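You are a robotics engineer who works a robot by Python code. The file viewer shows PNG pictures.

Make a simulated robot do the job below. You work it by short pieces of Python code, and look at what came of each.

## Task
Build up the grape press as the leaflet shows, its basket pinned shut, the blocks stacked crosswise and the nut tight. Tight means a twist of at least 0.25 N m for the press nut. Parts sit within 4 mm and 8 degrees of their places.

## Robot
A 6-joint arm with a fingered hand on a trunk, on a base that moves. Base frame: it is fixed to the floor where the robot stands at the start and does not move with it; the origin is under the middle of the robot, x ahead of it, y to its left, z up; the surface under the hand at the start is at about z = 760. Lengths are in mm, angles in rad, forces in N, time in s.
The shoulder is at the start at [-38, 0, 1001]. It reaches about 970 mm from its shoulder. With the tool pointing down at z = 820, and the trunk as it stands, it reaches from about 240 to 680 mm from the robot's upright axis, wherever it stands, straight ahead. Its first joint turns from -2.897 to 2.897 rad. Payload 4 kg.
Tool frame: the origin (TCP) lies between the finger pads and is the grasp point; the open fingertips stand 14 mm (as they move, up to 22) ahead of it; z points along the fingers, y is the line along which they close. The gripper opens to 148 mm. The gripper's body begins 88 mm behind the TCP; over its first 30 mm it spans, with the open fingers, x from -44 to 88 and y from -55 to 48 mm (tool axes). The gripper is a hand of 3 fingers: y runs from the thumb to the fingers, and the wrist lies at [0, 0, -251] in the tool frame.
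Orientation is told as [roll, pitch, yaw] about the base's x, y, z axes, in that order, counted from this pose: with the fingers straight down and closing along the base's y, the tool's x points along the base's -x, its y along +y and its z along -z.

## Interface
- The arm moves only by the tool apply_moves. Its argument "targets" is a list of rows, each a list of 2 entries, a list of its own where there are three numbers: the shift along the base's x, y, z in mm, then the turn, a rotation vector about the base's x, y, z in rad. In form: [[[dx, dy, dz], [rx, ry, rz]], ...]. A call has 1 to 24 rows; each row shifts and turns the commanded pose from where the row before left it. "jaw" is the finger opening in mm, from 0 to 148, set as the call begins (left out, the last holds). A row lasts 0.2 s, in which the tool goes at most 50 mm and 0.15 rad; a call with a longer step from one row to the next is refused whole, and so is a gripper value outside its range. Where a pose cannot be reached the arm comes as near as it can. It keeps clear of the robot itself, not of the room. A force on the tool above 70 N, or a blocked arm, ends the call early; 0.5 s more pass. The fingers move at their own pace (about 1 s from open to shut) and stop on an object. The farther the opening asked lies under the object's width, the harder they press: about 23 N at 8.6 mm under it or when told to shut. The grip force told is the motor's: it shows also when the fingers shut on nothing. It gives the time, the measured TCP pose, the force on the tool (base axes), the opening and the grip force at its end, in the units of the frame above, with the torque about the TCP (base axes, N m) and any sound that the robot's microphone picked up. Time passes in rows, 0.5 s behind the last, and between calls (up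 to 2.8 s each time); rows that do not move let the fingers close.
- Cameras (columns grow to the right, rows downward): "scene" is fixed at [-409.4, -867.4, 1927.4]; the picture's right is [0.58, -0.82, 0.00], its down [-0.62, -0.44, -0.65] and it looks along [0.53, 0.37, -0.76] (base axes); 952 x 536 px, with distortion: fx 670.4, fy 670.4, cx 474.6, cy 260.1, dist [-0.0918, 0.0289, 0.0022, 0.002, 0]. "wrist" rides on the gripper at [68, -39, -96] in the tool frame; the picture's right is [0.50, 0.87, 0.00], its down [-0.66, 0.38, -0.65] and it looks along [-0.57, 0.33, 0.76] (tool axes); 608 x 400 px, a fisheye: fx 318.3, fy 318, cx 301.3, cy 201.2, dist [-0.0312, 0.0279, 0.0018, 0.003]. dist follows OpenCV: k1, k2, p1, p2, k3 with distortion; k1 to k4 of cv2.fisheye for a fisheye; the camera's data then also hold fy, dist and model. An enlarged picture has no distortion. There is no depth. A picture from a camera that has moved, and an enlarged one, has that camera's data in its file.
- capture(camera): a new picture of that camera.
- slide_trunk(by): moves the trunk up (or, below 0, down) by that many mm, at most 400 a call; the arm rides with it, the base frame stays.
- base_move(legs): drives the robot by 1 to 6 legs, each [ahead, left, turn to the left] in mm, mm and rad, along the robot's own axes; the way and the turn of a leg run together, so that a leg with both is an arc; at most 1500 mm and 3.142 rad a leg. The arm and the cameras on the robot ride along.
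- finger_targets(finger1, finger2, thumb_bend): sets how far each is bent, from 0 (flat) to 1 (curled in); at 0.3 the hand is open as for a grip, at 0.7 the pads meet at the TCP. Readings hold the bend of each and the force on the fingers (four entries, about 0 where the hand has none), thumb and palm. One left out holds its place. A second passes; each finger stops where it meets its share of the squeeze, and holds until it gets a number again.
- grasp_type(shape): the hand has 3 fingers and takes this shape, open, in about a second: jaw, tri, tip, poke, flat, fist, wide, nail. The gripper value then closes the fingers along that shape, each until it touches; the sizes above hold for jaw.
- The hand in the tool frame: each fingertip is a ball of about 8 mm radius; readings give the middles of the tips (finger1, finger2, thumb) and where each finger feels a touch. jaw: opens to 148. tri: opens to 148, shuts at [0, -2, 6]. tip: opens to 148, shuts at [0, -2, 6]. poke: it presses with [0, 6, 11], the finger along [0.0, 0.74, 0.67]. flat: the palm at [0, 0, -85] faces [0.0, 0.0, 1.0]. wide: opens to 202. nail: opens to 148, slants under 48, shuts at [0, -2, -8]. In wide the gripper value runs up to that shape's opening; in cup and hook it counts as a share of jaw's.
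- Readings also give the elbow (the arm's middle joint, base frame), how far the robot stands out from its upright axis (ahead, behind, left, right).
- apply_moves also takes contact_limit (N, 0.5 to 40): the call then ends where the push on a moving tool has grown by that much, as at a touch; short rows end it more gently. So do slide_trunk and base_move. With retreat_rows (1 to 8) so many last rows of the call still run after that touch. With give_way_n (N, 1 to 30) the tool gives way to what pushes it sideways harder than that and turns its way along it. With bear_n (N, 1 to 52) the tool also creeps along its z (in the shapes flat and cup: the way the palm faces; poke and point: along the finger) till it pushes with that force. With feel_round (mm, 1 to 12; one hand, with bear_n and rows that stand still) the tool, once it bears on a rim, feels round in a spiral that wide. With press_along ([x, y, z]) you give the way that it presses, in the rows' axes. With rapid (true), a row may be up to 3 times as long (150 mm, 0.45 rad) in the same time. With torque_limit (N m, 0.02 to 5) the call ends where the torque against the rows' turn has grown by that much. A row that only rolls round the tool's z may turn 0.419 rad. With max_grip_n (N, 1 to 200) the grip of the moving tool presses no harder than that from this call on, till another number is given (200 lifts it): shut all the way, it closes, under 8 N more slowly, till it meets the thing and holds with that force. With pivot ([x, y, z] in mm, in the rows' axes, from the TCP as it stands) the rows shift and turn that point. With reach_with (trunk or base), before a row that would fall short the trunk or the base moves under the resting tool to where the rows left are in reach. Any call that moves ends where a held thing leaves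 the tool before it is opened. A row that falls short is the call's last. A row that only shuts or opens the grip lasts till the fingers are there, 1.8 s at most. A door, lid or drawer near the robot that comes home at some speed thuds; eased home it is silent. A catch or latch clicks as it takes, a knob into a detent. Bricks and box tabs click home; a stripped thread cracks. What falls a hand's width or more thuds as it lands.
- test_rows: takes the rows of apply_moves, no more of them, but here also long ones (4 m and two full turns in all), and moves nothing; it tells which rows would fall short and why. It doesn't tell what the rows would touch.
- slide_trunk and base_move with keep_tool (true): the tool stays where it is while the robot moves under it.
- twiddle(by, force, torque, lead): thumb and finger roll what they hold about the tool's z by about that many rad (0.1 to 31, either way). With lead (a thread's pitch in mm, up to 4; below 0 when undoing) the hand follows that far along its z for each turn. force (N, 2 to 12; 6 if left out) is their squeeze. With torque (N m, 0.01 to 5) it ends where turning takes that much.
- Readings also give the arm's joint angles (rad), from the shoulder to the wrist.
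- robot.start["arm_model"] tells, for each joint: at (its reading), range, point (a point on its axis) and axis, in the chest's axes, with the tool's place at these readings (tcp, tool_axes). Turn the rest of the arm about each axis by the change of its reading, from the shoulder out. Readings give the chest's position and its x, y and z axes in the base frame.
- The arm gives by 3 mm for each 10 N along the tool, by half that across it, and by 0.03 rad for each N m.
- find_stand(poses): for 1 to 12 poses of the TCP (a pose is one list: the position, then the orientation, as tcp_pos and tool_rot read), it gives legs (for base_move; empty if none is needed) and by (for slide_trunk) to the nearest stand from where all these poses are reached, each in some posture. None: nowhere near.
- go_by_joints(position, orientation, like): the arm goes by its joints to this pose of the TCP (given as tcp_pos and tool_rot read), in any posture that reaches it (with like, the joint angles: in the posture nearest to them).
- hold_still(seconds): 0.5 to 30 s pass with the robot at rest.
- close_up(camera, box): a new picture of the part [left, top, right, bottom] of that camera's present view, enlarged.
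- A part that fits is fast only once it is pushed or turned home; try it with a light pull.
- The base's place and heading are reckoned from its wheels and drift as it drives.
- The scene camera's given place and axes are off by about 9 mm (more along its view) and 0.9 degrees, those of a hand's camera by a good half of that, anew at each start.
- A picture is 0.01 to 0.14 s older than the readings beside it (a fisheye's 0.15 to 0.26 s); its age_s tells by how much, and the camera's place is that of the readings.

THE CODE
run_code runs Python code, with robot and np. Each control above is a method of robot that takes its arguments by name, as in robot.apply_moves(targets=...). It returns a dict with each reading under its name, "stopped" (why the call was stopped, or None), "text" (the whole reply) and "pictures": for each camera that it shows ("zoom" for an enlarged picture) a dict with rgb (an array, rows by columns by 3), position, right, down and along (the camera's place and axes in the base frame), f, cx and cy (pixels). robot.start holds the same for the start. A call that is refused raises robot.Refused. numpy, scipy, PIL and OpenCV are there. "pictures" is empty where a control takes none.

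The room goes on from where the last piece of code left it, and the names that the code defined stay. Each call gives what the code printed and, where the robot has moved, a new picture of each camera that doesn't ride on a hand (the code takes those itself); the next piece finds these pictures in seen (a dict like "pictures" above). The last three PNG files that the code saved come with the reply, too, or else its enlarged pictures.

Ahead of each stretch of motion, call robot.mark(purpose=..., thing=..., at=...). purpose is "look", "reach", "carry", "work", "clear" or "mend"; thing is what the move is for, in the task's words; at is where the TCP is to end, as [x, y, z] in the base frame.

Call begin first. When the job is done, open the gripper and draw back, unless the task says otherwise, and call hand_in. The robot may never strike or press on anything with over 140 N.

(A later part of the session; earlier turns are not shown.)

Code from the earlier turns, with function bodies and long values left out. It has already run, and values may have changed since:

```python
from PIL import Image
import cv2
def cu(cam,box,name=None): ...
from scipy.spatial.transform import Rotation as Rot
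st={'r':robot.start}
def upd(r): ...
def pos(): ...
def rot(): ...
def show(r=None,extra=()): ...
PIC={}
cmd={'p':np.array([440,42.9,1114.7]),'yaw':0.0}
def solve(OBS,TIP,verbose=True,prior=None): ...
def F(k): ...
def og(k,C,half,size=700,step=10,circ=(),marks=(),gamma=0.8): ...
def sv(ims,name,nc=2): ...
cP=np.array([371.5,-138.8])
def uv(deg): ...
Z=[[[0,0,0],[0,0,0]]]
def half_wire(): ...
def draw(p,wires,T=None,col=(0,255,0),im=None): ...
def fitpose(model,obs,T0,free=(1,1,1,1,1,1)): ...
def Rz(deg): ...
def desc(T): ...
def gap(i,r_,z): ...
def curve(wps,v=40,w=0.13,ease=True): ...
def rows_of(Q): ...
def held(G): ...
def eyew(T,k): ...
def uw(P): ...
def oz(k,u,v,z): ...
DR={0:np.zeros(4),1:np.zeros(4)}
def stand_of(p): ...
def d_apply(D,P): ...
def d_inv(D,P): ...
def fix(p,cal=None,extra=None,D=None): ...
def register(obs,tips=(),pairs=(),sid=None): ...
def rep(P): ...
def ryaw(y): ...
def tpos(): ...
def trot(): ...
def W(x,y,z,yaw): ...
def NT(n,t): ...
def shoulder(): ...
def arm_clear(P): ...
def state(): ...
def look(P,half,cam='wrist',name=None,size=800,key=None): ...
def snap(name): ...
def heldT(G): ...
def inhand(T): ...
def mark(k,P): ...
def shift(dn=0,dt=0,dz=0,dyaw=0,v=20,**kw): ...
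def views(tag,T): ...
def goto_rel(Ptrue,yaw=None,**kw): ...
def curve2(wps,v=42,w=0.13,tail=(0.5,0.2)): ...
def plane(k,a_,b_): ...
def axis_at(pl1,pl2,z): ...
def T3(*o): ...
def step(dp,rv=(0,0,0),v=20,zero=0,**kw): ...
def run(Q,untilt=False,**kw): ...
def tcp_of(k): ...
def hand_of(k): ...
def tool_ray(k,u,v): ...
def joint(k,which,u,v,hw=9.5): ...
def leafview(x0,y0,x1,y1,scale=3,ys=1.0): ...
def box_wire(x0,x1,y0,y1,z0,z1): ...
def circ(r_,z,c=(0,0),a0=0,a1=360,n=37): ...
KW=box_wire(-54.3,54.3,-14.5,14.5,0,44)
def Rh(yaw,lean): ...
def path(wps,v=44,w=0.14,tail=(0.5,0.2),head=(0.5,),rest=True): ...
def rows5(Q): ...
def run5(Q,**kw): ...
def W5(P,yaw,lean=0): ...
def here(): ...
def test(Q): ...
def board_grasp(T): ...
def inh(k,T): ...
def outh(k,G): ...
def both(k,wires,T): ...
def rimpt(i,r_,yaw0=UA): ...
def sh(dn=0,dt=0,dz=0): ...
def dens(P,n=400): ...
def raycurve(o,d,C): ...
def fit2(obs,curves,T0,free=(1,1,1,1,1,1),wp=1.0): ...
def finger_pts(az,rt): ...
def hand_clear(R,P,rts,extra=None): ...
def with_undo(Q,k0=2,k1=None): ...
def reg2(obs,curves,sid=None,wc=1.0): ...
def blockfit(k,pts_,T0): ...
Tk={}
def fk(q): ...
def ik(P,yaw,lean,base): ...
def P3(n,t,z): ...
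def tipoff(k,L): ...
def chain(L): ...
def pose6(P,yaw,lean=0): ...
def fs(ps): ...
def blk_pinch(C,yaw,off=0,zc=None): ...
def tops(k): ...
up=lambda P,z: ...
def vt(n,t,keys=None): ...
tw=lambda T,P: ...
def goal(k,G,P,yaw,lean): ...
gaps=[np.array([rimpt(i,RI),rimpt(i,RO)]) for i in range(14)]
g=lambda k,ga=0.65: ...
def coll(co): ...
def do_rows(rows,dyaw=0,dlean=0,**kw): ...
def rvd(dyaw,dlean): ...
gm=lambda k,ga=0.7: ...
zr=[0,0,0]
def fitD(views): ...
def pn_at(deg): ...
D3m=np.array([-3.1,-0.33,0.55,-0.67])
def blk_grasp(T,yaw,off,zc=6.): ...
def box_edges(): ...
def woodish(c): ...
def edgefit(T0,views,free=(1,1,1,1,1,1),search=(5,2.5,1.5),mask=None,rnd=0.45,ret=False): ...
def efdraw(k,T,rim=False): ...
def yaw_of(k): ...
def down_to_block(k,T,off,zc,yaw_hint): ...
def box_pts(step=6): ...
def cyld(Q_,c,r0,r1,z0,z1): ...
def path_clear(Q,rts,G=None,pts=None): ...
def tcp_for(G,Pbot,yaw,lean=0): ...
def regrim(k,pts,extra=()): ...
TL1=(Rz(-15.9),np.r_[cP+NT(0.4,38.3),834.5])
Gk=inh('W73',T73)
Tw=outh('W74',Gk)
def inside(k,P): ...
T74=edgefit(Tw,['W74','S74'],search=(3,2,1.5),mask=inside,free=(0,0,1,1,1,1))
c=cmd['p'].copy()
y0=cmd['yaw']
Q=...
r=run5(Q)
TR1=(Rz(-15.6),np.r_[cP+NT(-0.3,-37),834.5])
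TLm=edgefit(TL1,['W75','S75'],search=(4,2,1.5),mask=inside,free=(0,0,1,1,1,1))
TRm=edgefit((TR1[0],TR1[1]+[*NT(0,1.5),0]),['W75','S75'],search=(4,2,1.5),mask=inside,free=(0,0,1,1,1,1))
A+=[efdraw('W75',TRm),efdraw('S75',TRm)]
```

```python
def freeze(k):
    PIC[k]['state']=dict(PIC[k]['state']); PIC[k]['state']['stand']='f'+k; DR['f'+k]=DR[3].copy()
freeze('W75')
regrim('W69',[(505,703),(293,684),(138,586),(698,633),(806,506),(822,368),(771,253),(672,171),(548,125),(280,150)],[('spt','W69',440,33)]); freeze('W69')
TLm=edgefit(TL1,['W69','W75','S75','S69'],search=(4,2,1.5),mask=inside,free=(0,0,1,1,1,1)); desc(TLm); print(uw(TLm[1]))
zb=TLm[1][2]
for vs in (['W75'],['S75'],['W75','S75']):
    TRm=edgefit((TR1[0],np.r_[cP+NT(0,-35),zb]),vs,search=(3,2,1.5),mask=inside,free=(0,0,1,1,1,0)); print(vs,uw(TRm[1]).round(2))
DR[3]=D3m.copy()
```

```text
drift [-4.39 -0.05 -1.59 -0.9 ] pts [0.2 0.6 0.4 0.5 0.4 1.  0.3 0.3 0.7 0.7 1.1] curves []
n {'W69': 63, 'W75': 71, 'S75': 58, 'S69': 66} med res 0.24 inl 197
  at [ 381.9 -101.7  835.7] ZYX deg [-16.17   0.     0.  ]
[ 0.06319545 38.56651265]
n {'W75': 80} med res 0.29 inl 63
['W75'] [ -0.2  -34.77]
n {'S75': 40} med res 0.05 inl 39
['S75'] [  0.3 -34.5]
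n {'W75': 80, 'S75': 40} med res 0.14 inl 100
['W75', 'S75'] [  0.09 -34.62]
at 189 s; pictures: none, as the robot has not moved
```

```python
TRm=(TRm[0],np.r_[cP+NT(0.1,-34.6),zb])
tgt=np.array([355.2,-201.0,876.5])
robot.mark(purpose='mend',thing='second block',at=tgt.tolist())
d=tgt+[0.3,-0.6,40]-pos(); c=cmd['p'].copy()
Q=path([[*(c+d*[0.8,0.8,0.5]),cmd['yaw']-2.6,0],[*(c+d),cmd['yaw']-3,0]],v=20,head=(0.6,),tail=(0.6,0.3))
r=run5(Q); show(extra=('fingertips',))
look(np.r_[cP+NT(0,-20),885],100,key='W76',size=900)
sv([draw(PIC['W76'],gaps,None,im=draw(PIC['W76'],KW,TRm))],'a.png',1)
```

```text
t 190.5 stop None pos [355.6, -203.1, 916.4] rot deg [  0.1  -0.1 -15. ] F [0.2, 0.4, 0.1] M [-0.04, -0.03, -0.02] gap 145.8 gf 0.0
   fingertips [[64.3, 37.3, 5.8], [-65.0, 37.6, 6.0], [-0.1, -108.8, -11.8]]
   > joints allow a turn about the tool's z of: [4.538, -1.396]
at 191 s; pictures: scene, a.png
```

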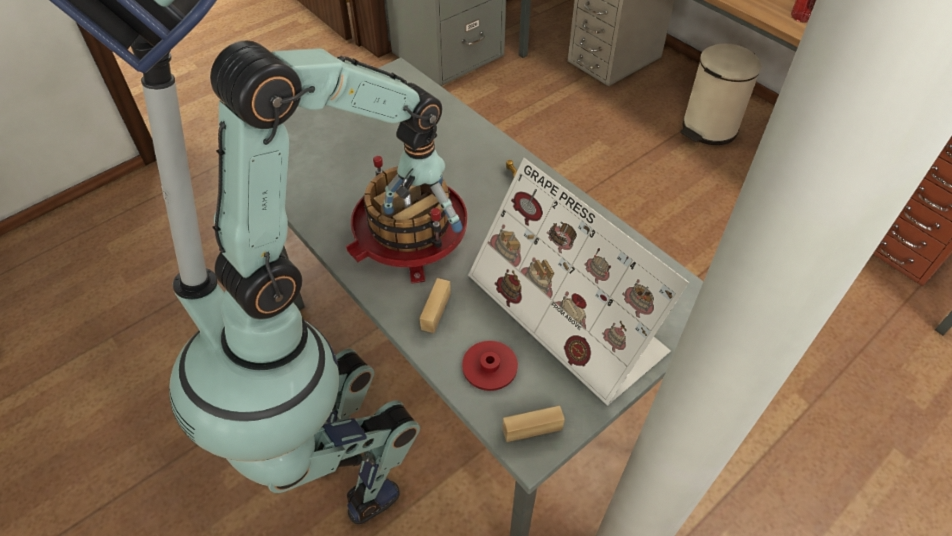

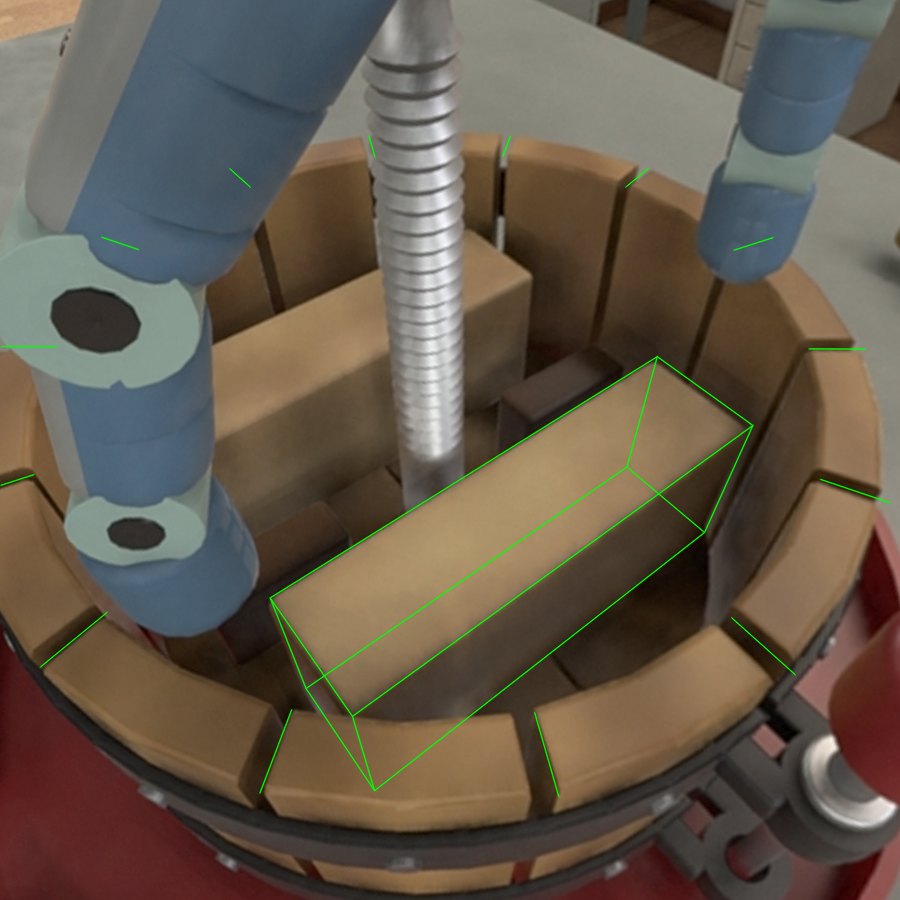

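```python
regrim('W76',[(523,713),(283,708),(102,606),(726,616),(817,475),(808,344),(622,186),(502,155),(32,475)])
T76=edgefit(TRm,['W76'],search=(3,2,1.5),mask=inside,free=(0,0,1,1,1,0)); print(uw(T76[1]))
Rt,Pt=hand_of('W76'); print(uw(Pt),Pt[2]); Gp=inh('W76',T76); tc=Gp[0]@[0,0,44]+Gp[1]; print('top centre in hand',tc.round(1),Rot.from_matrix(Gp[0]).as_euler('ZYX',degrees=True).round(1))
for tip in st['r']['fingertips'][:2]: w=Rt@tip+Pt; print(uw(w).round(1),np.linalg.norm(uw(w)).round(1))
```

```text
drift [-2.32 -0.89  0.12 -0.5 ] pts [0.8 0.3 0.5 0.  0.5 0.8 0.4 0.4 0.9] curves []
n {'W76': 84} med res 0.15 inl 74
[ -0.75325655 -35.11968789]
[  2.41507939 -65.13229165] 917.5995493478075
top centre in hand [ 3.2 30.  37.9] [-179.5   -0.2  179.9]
[-61.9 -27.9] 67.9
[ 67.4 -27.4] 72.7
at 191 s; pictures: none, as the robot has not moved
```

```python
rows=[[sh(-1.1,-0.4,-3).tolist(),zr],[sh(-0.6,-0.3,-5).tolist(),zr]]+[[[0,0,-5.],zr]]*5+[[[0,0,-3.5],zr],[[0,0,-2],zr]]+Z
r=do_rows(rows,contact_limit=4); show(extra=('finger forces',))
assert not r['stopped']
r=upd(robot.finger_targets(finger1=0.5,finger2=0.5)); show(extra=('finger forces','fingertips'))
look(np.r_[cP+NT(0,-25),875],95,key='W77',size=900); look(np.r_[cP+NT(0,-30),890],110,cam='scene',key='S77',size=900)
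Tg=(TRm[0],np.r_[cP+NT(0,-38.5),zb])
sv([draw(PIC['W77'],gaps,None,im=draw(PIC['W77'],KW,Tg)),draw(PIC['S77'],KW,Tg)],'a.png')
```

```text
t 192.7 stop None pos [354.6, -202.0, 878.7] rot deg [  0.1  -0.1 -15. ] F [0.9, 0.5, 0.0] M [-0.01, -0.05, -0.03] gap 146.5 gf 0.5
   finger forces [0.5, 0.0, 0.0, 0.0, 0.0, 0.0]
   > touch: [[73.9, 34.7, -16.2], -, -]
   > joints allow a turn about the tool's z of: [4.538, -1.396]
t 193.6 stop None pos [355.1, -202.6, 879.5] rot deg [  0.1  -0.1 -15. ] F [0.7, 0.7, 1.7] M [0.04, 0.03, -0.06] gap 141.4 gf 10.1
   finger forces [10.8, 9.5, 0.0, 0.0, 0.0, 0.0]
   fingertips [[62.7, 33.1, 7.0], [-57.7, 28.4, 7.4], [-0.1, -108.8, -11.8]]
   > mean force: [0.3, 0.75, 0.72]
   > touch: [[56.7, 33.4, 7.0], [-52.7, 28.4, 8.2], -]
at 194 s; pictures: scene, a.png
```

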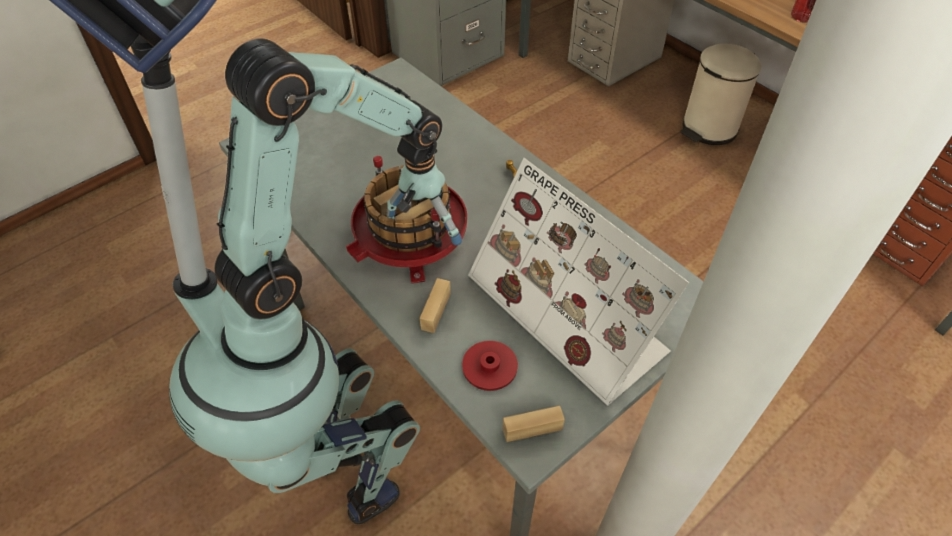

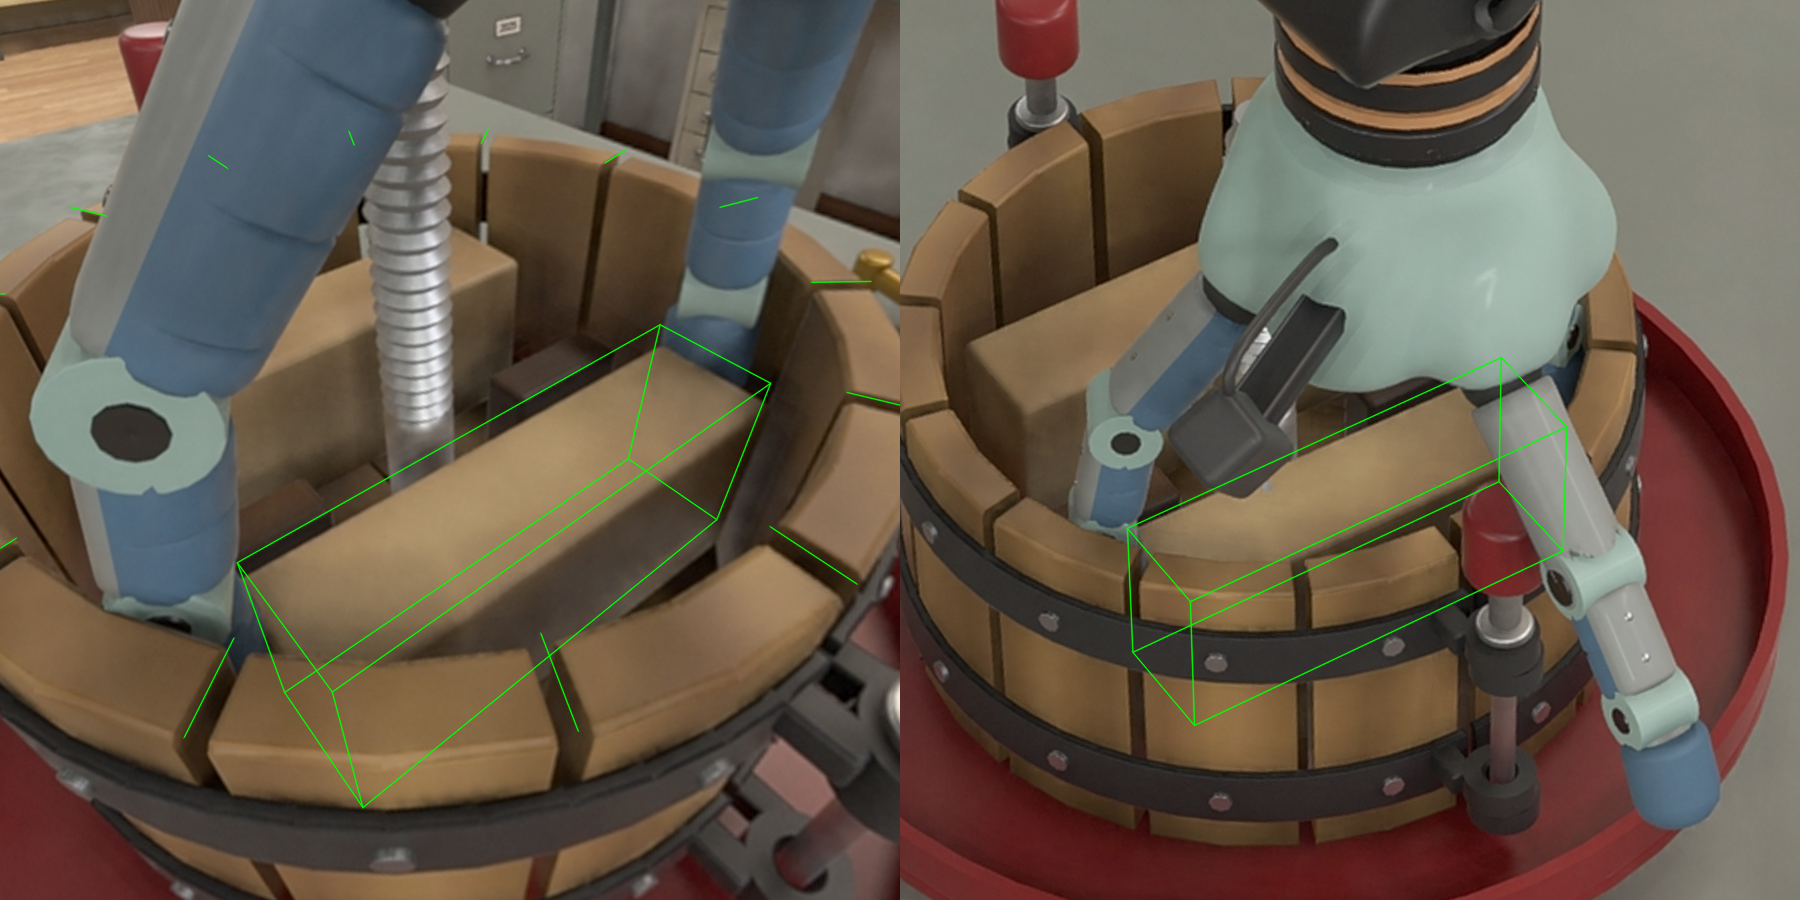

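```python
regrim('W77',[(550,652),(236,652),(776,541),(846,399),(811,287),(607,168),(484,148)])
Tg=(Rz(-17),np.r_[cP+NT(-1,-39.5),zb])
T77=edgefit(Tg,['W77','S77'],search=(4,2,1.5),mask=inside,free=(0,0,1,0,1,0)); desc(T77); print(uw(T77[1]))
Rt,Pt=hand_of('W77'); print(uw(Pt),Pt[2]); 
for tip in [[56.7,33.4,7],[-52.7,28.4,8.2]]: w=Rt@tip+Pt; print(uw(w).round(1))
sv([efdraw('W77',T77),efdraw('S77',T77)],'a.png')
```

```text
drift [-1.62  0.28  1.   -0.55] pts [0.7 0.2 0.4 0.8 0.7 0.2 0.5] curves []
n {'W77': 47, 'S77': 27} med res 0.13 inl 55
  at [ 360.  -177.2  835.7] ZYX deg [-16.96   0.     0.  ]
[ -0.84070832 -40.07438723]
[  1.02427574 -64.66035488] 879.8167811599824
[-55.7 -31.3]
[ 53.7 -36.2]
at 194 s; pictures: a.png
```

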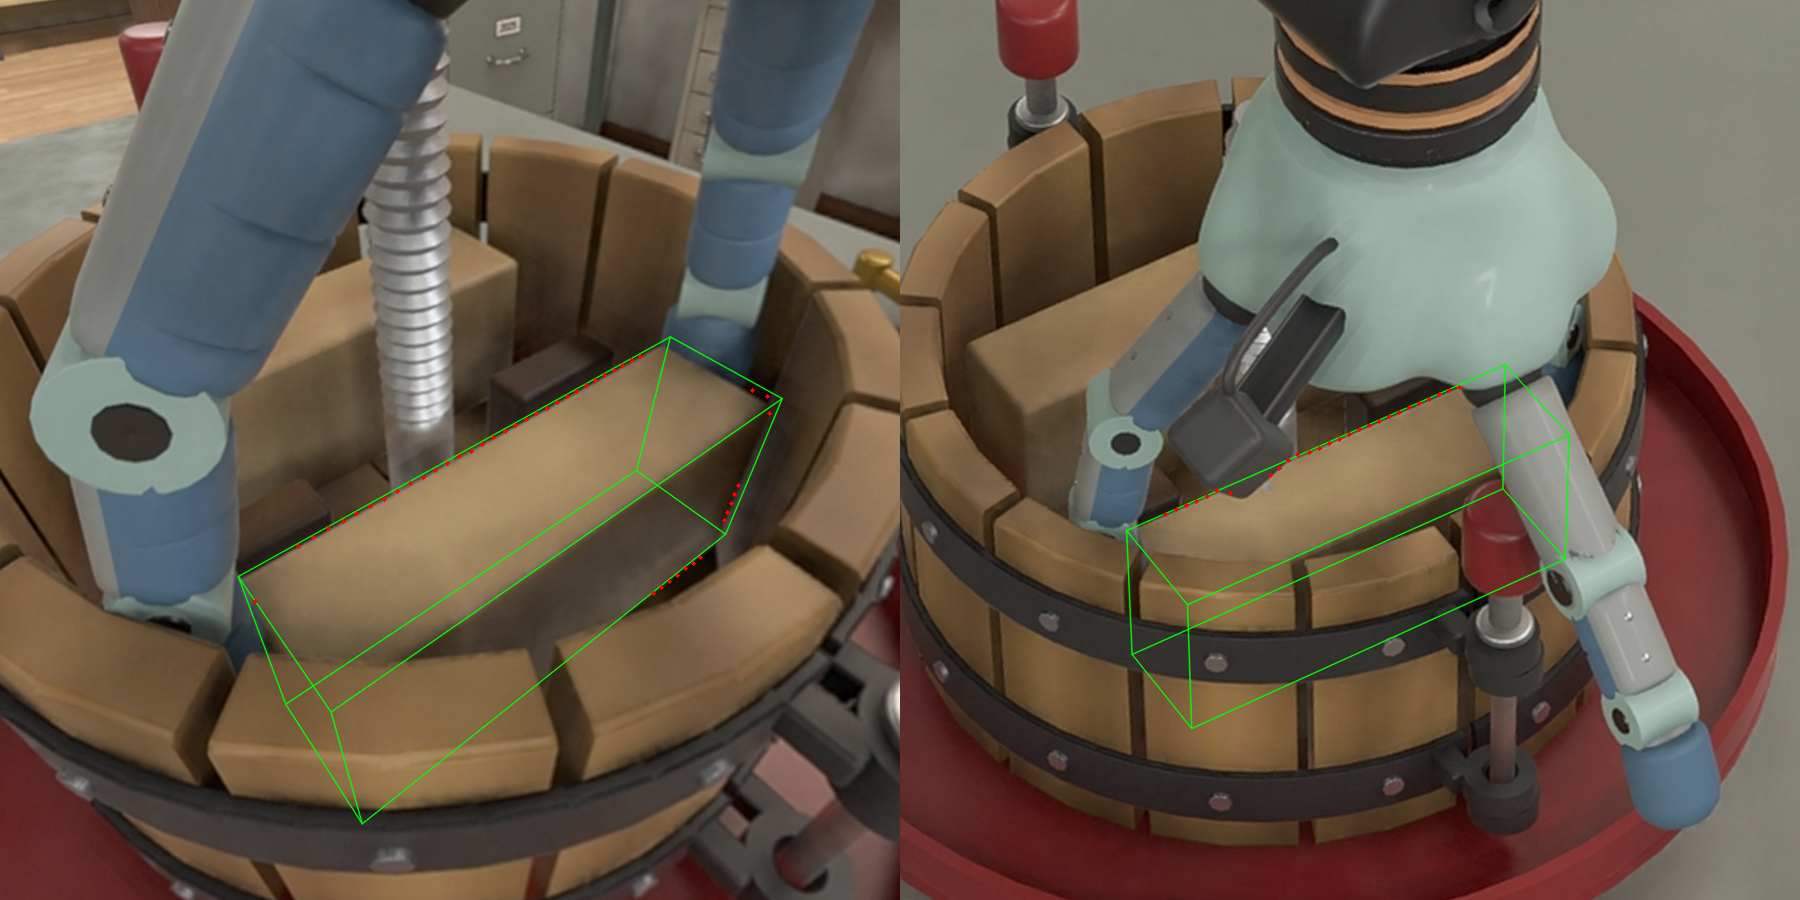

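```python
r=upd(robot.finger_targets(finger1=0.342,finger2=0.342)); show(extra=('finger forces','fingertips'))
look(np.r_[cP+NT(0,-25),875],95,key='W78',size=900); look(np.r_[cP+NT(0,-30),890],110,cam='scene',key='S78',size=900)
print(hand_of('W78')[1],hand_of('W77')[1])
T78=edgefit((Rz(-16.3),np.r_[cP+NT(-0.8,-38.7),zb]),['S78'],search=(4,2,1.5),mask=inside,free=(0,0,1,0,1,0)); desc(T78); print(uw(T78[1]))
sv([draw(PIC['W78'],gaps,None,im=draw(PIC['W78'],KW,T78)),efdraw('S78',T78)],'a.png')
```

```text
t 194.9 stop None pos [354.1, -201.3, 877.8] rot deg [  0.   -0.2 -15. ] F [0.9, -0.5, -1.1] M [-0.04, 0.0, -0.08] gap 143.2 gf 0.7
   finger forces [1.7, 0.6, 0.0, 0.0, 0.0, 0.0]
   fingertips [[63.6, 35.0, 5.7], [-65.3, 35.1, 7.0], [-0.1, -108.8, -11.8]]
   > mean force: [-0.33, 0.26, 0.59]
   > touch: [[72.4, 33.7, -14.6], [-75.2, 31.7, -15.2], -]
[ 356.29490757 -202.77825469  879.72515544] [ 355.20729506 -201.38241286  879.81678116]
n {'S78': 27} med res 0.09 inl 22
  at [ 360.4 -177.   835.7] ZYX deg [-16.08   0.     0.  ]
[ -0.49945808 -39.78371917]
at 195 s; pictures: scene, a.png
```

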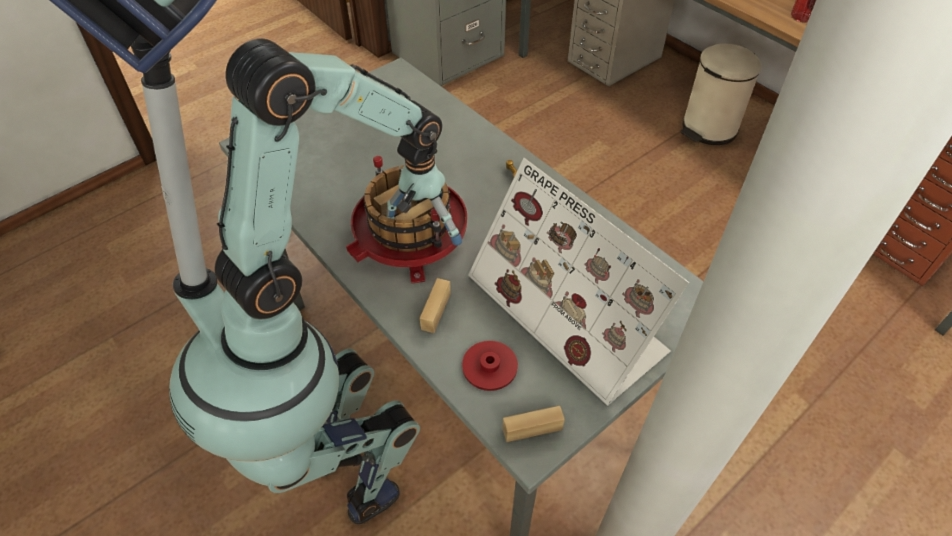

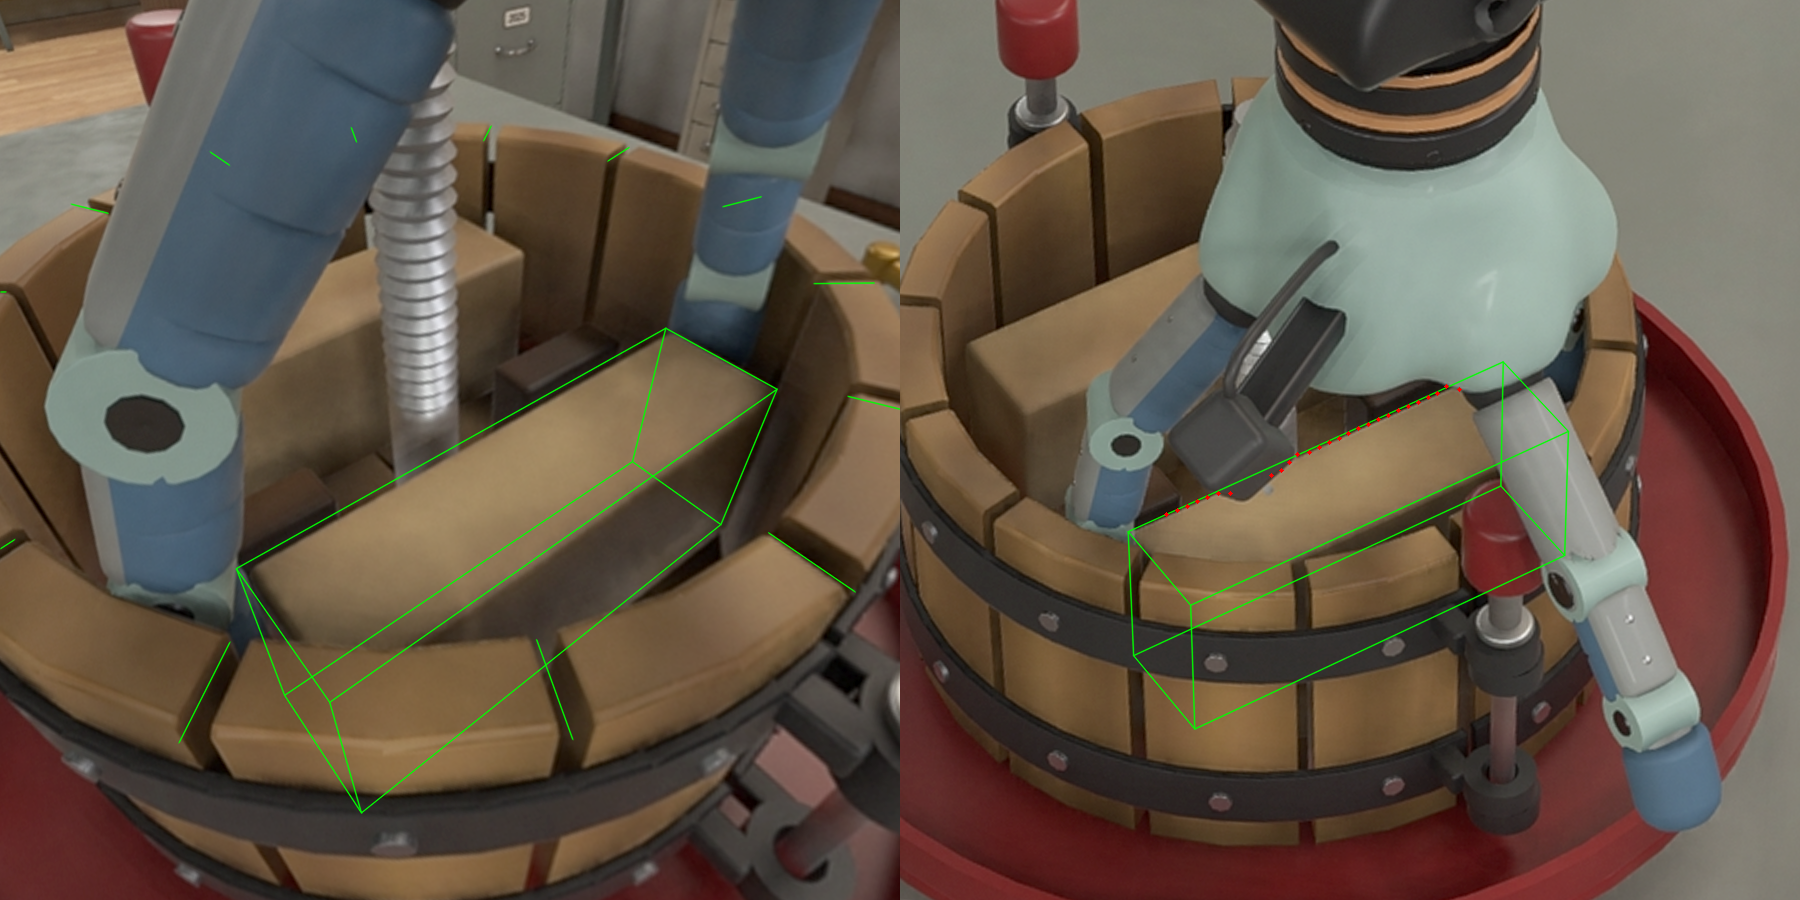

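```python
zs=[cu('scene',[551,329,603,372]) for _ in range(4)]
z0=zs[0]; rgb=np.mean([z_['rgb'].astype(float) for z_ in zs],0); print(rgb.shape,z0['f'])
Image.fromarray(np.clip(255*(rgb/255)**0.6,0,255).astype(np.uint8)).resize((1904,1074),Image.BICUBIC).save('a.png')
```

```text
(537, 952, 3) 8308.2
at 195 s; pictures: a.png
```

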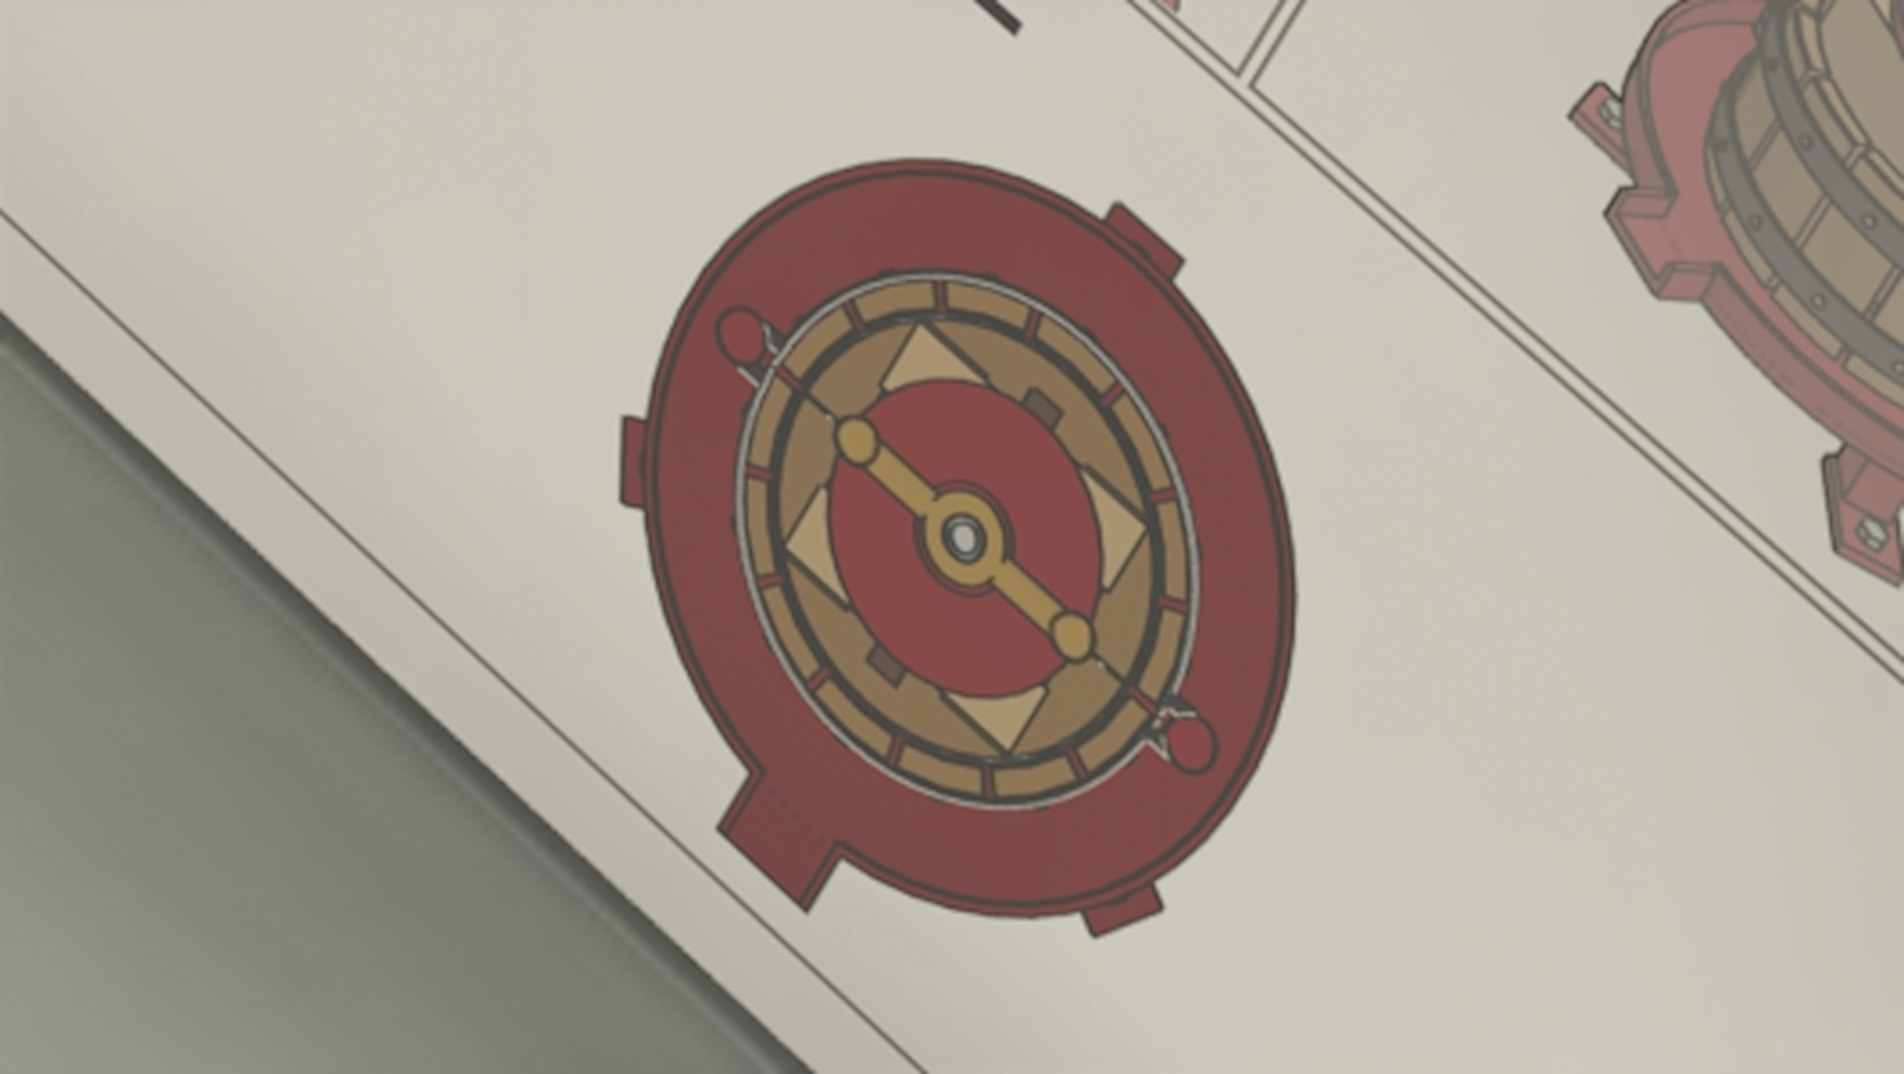

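```python
gp_=np.array([(789,378),(853,316),(941,296),(1035,326),(1114,396),(1164,496),(1173,604),(1142,696),(1078,763),(990,781),(897,751),(820,682),(769,581),(759,474)],float)
wp_=np.array([[86.2*np.sin(np.radians(i*180/7)),86.2*np.cos(np.radians(i*180/7))] for i in range(14)])  # (n,t)
Hm_,_=cv2.findHomography(gp_,wp_); hp=lambda P: cv2.perspectiveTransform(np.array([P],float),Hm_)[0]
print(np.abs(hp(gp_)-wp_).max())
print(hp([(919,321),(1149,529),(1009,755),(782,547)]).round(1)); print(hp([(742,336),(1191,745),(964,538),(857,440),(1072,637)]).round(1))
S_=np.array([[0,-6,600],[-6,0,600],[0,0,1.]])@Hm_
big=np.array(Image.open('a.png')); w_=cv2.warpPerspective(big,S_,(1200,1200),flags=cv2.INTER_CUBIC)
for sgn in (1,-1):
    for (n0,n1,t0,t1),col in (((23.5*sgn,52.5*sgn,-54.3,54.3),(0,255,0)),((-54.3,54.3,23.5*sgn,52.5*sgn),(0,255,255))):
        cv2.rectangle(w_,(int(600-6*t0),int(600-6*n0)),(int(600-6*t1),int(600-6*n1)),col,1)
Image.fromarray(w_).save('b.png')
```

```text
0.7933131097692581
[[ 53.6  56.2]
 [ 53.4 -55.7]
 [-54.3 -54.9]
 [-53.2  56.4]]
[[   0.3  109. ]
 [  -1.  -110.2]
 [  -0.3    0.8]
 [   0.2   53.1]
 [  -0.8  -52.1]]
at 195 s; pictures: b.png
```

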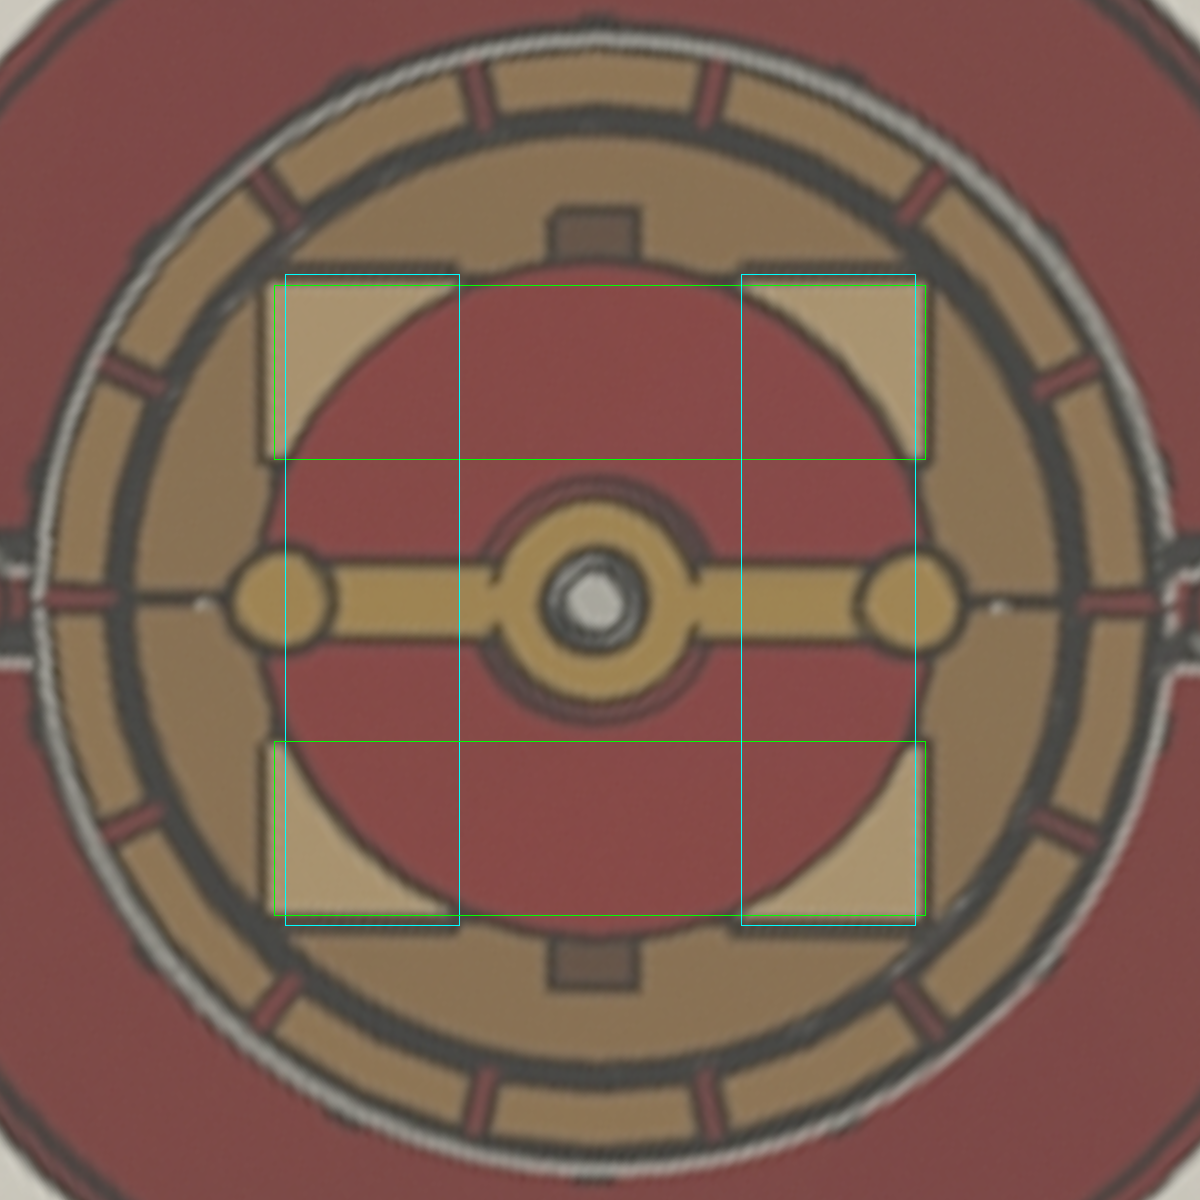

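```python
robot.mark(purpose='clear',thing='second block',at=[343.,-210.,964.])
cmd['p']=pos().copy(); c=cmd['p'].copy(); y0=cmd['yaw']
Q=path([[*(c+sh(0.2,1.0,14)),y0,0],[*(c+sh(0,0.5,48)),y0,0],[*(c+sh(-10,-12,86)),y0+3,0]],v=26,head=(0.25,0.6),tail=(0.7,0.3))
r=run5(Q); show(extra=('finger forces',))
look(np.r_[cP+NT(0,-15),880],105,key='W79',size=900)
DR[3]=D3m.copy(); desc(Tk[3])
k3y=17.8; gk=blk_grasp(Tk[3],k3y,2); hv=gk+[0,0,48]
Q=path([W5(np.r_[cP+NT(-38,-150),962],0,0),W5(np.r_[cP+NT(-62,-215),925],13,0),W5(hv,k3y,0)],v=42,head=(0.6,),tail=(0.6,0.3,0.15)); print(len(Q)); test(Q); path_clear(Q,(82,82,100))
look(np.r_[cP+NT(0,0),870],95,cam='scene',key='S79',size=900)
T79=(Rz(-16.1),np.r_[cP+NT(-0.5,-39.8),zb])
sv([draw(PIC['W79'],gaps,None,im=draw(PIC['W79'],KW,T79)),draw(PIC['S79'],KW,T79)],'a.png')
```

```text
t 196.6 stop None pos [343.2, -211.4, 965.6] rot deg [  0.3  -0.2 -12.2] F [-0.3, -0.3, 0.2] M [-0.03, -0.02, 0.02] gap 145.5 gf 0.2
   finger forces [0.0, 0.0, 0.0, 0.1, 0.0, 0.1]
   > joints allow a turn about the tool's z of: [4.538, -1.396]
  at [ 230.9 -316.8  760. ] ZYX deg [17.81  0.    0.  ]
10
every row is in reach
{'f2-pin': 4}
at 197 s; pictures: scene, a.png
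```

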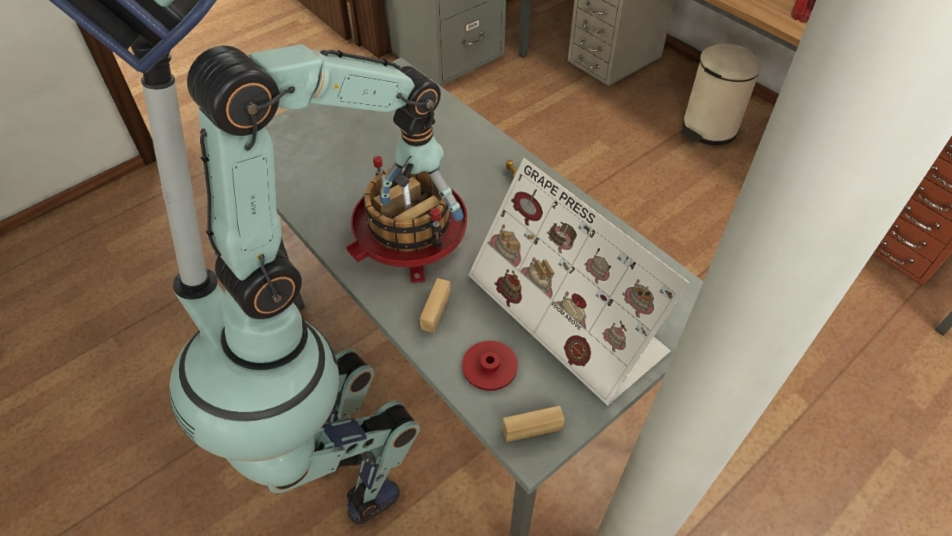

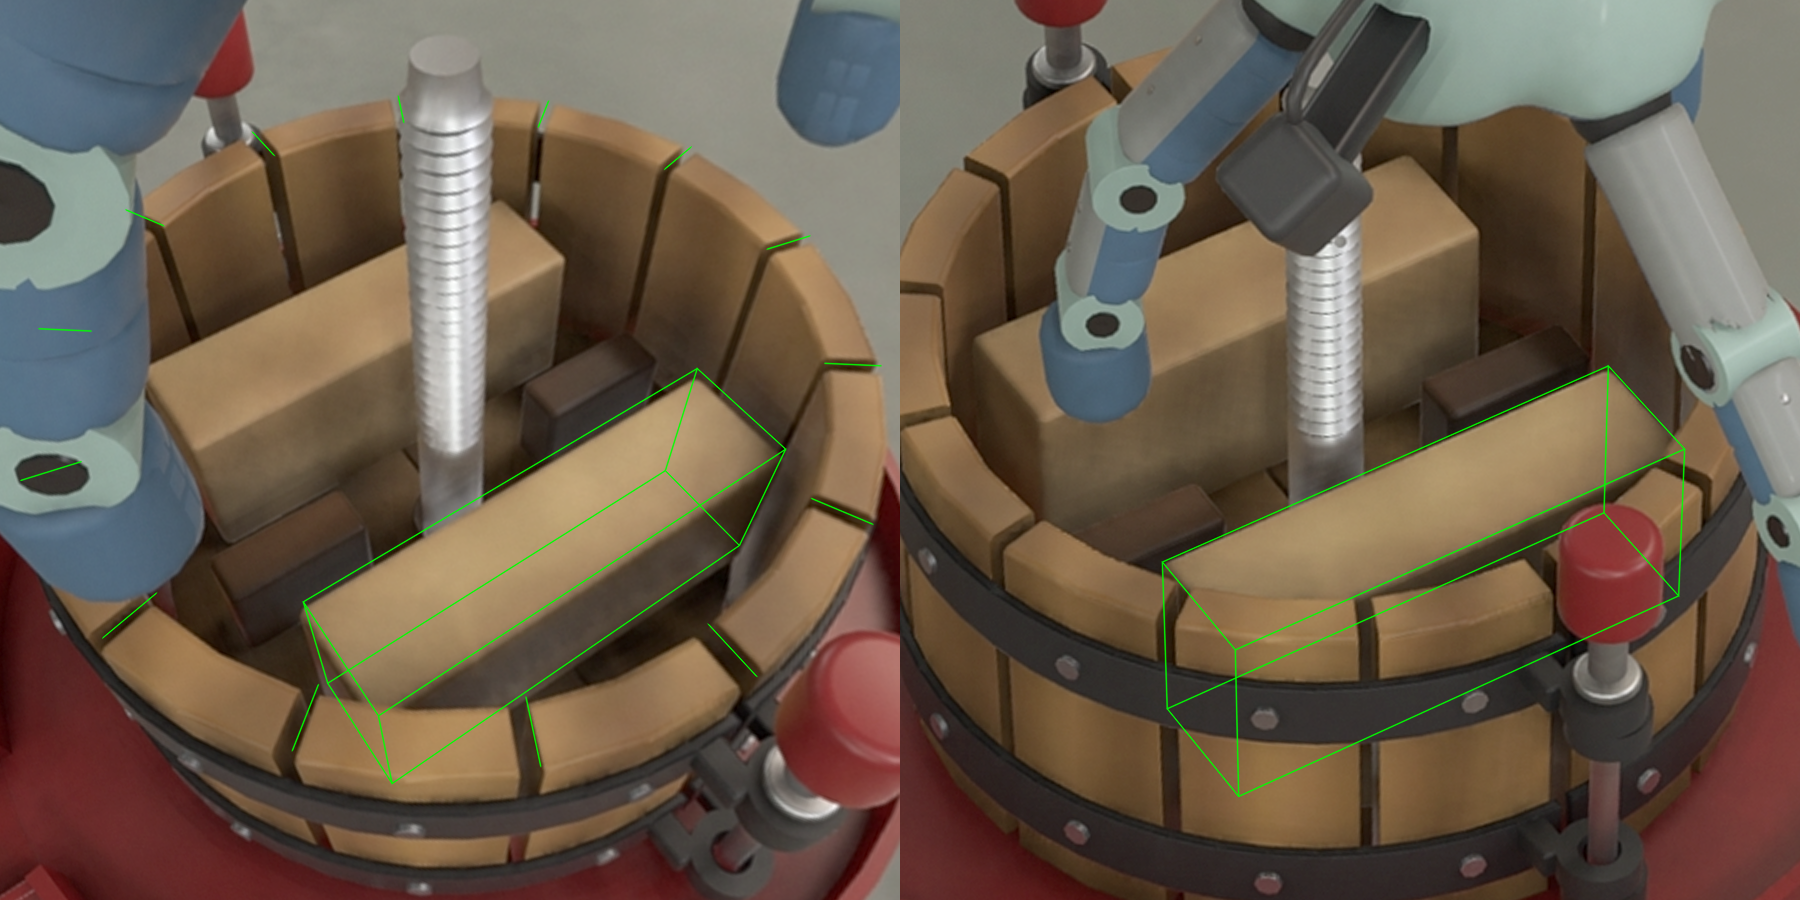

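```python
Q=path([W5(np.r_[cP+NT(-40,-155),970],0,0),W5(np.r_[cP+NT(-67,-229),945],14,0),W5(hv,k3y,0)],v=42,head=(0.6,),tail=(0.6,0.3,0.15)); print(len(Q)); test(Q); path_clear(Q,(82,82,100))
robot.mark(purpose='reach',thing='third block',at=[float(v) for v in rep(gk)])
r=run5(Q,jaw=148); show(extra=('fingertips',))
snap('W80f'); Cb=np.r_[Tk[3][1][:2],785]
look(Cb,85,key='W80')
Ta=edgefit(Tk[3],['W80'],search=(8,4,2,1.5)); desc(Ta)
Gp=inh('W80',Ta); print('top centre in hand',(Gp[0]@[0,0,44]+Gp[1]).round(1),Rot.from_matrix(Gp[0]).as_euler('ZYX',degrees=True).round(1))
sv([efdraw('W80',Ta)],'a.png',1); print(hand_of('W80')[1],tpos(),yaw_of('W80'))
```

```text
11
every row is in reach
{'f2-pin': 22}
t 198.9 stop None pos [245.5, -351.8, 851.2] rot deg [ 0.1 -0.2 17.8] F [-0.3, 0.9, 0.0] M [0.01, 0.01, -0.01] gap 147.5 gf 0.0
   fingertips [[71.3, 41.8, 6.3], [-70.7, 41.2, 5.6], [0.1, -82.8, 5.4]]
   > joints allow a turn about the tool's z of: [5.76, -0.175]
n {'W80': 102} med res 0.05 inl 102
  at [ 226.1 -319.   761.6] ZYX deg [17.46 -0.11 -0.57]
top centre in hand [ 6.8 35.  46.7] [179.6  -0.1 179.5]
[ 242.53637344 -350.03577584  852.41455547] [ 241.80484309 -350.319822    851.75      ] [-0.07766538 -0.2648174  17.08783623]
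at 199 s; pictures: scene, a.png
```

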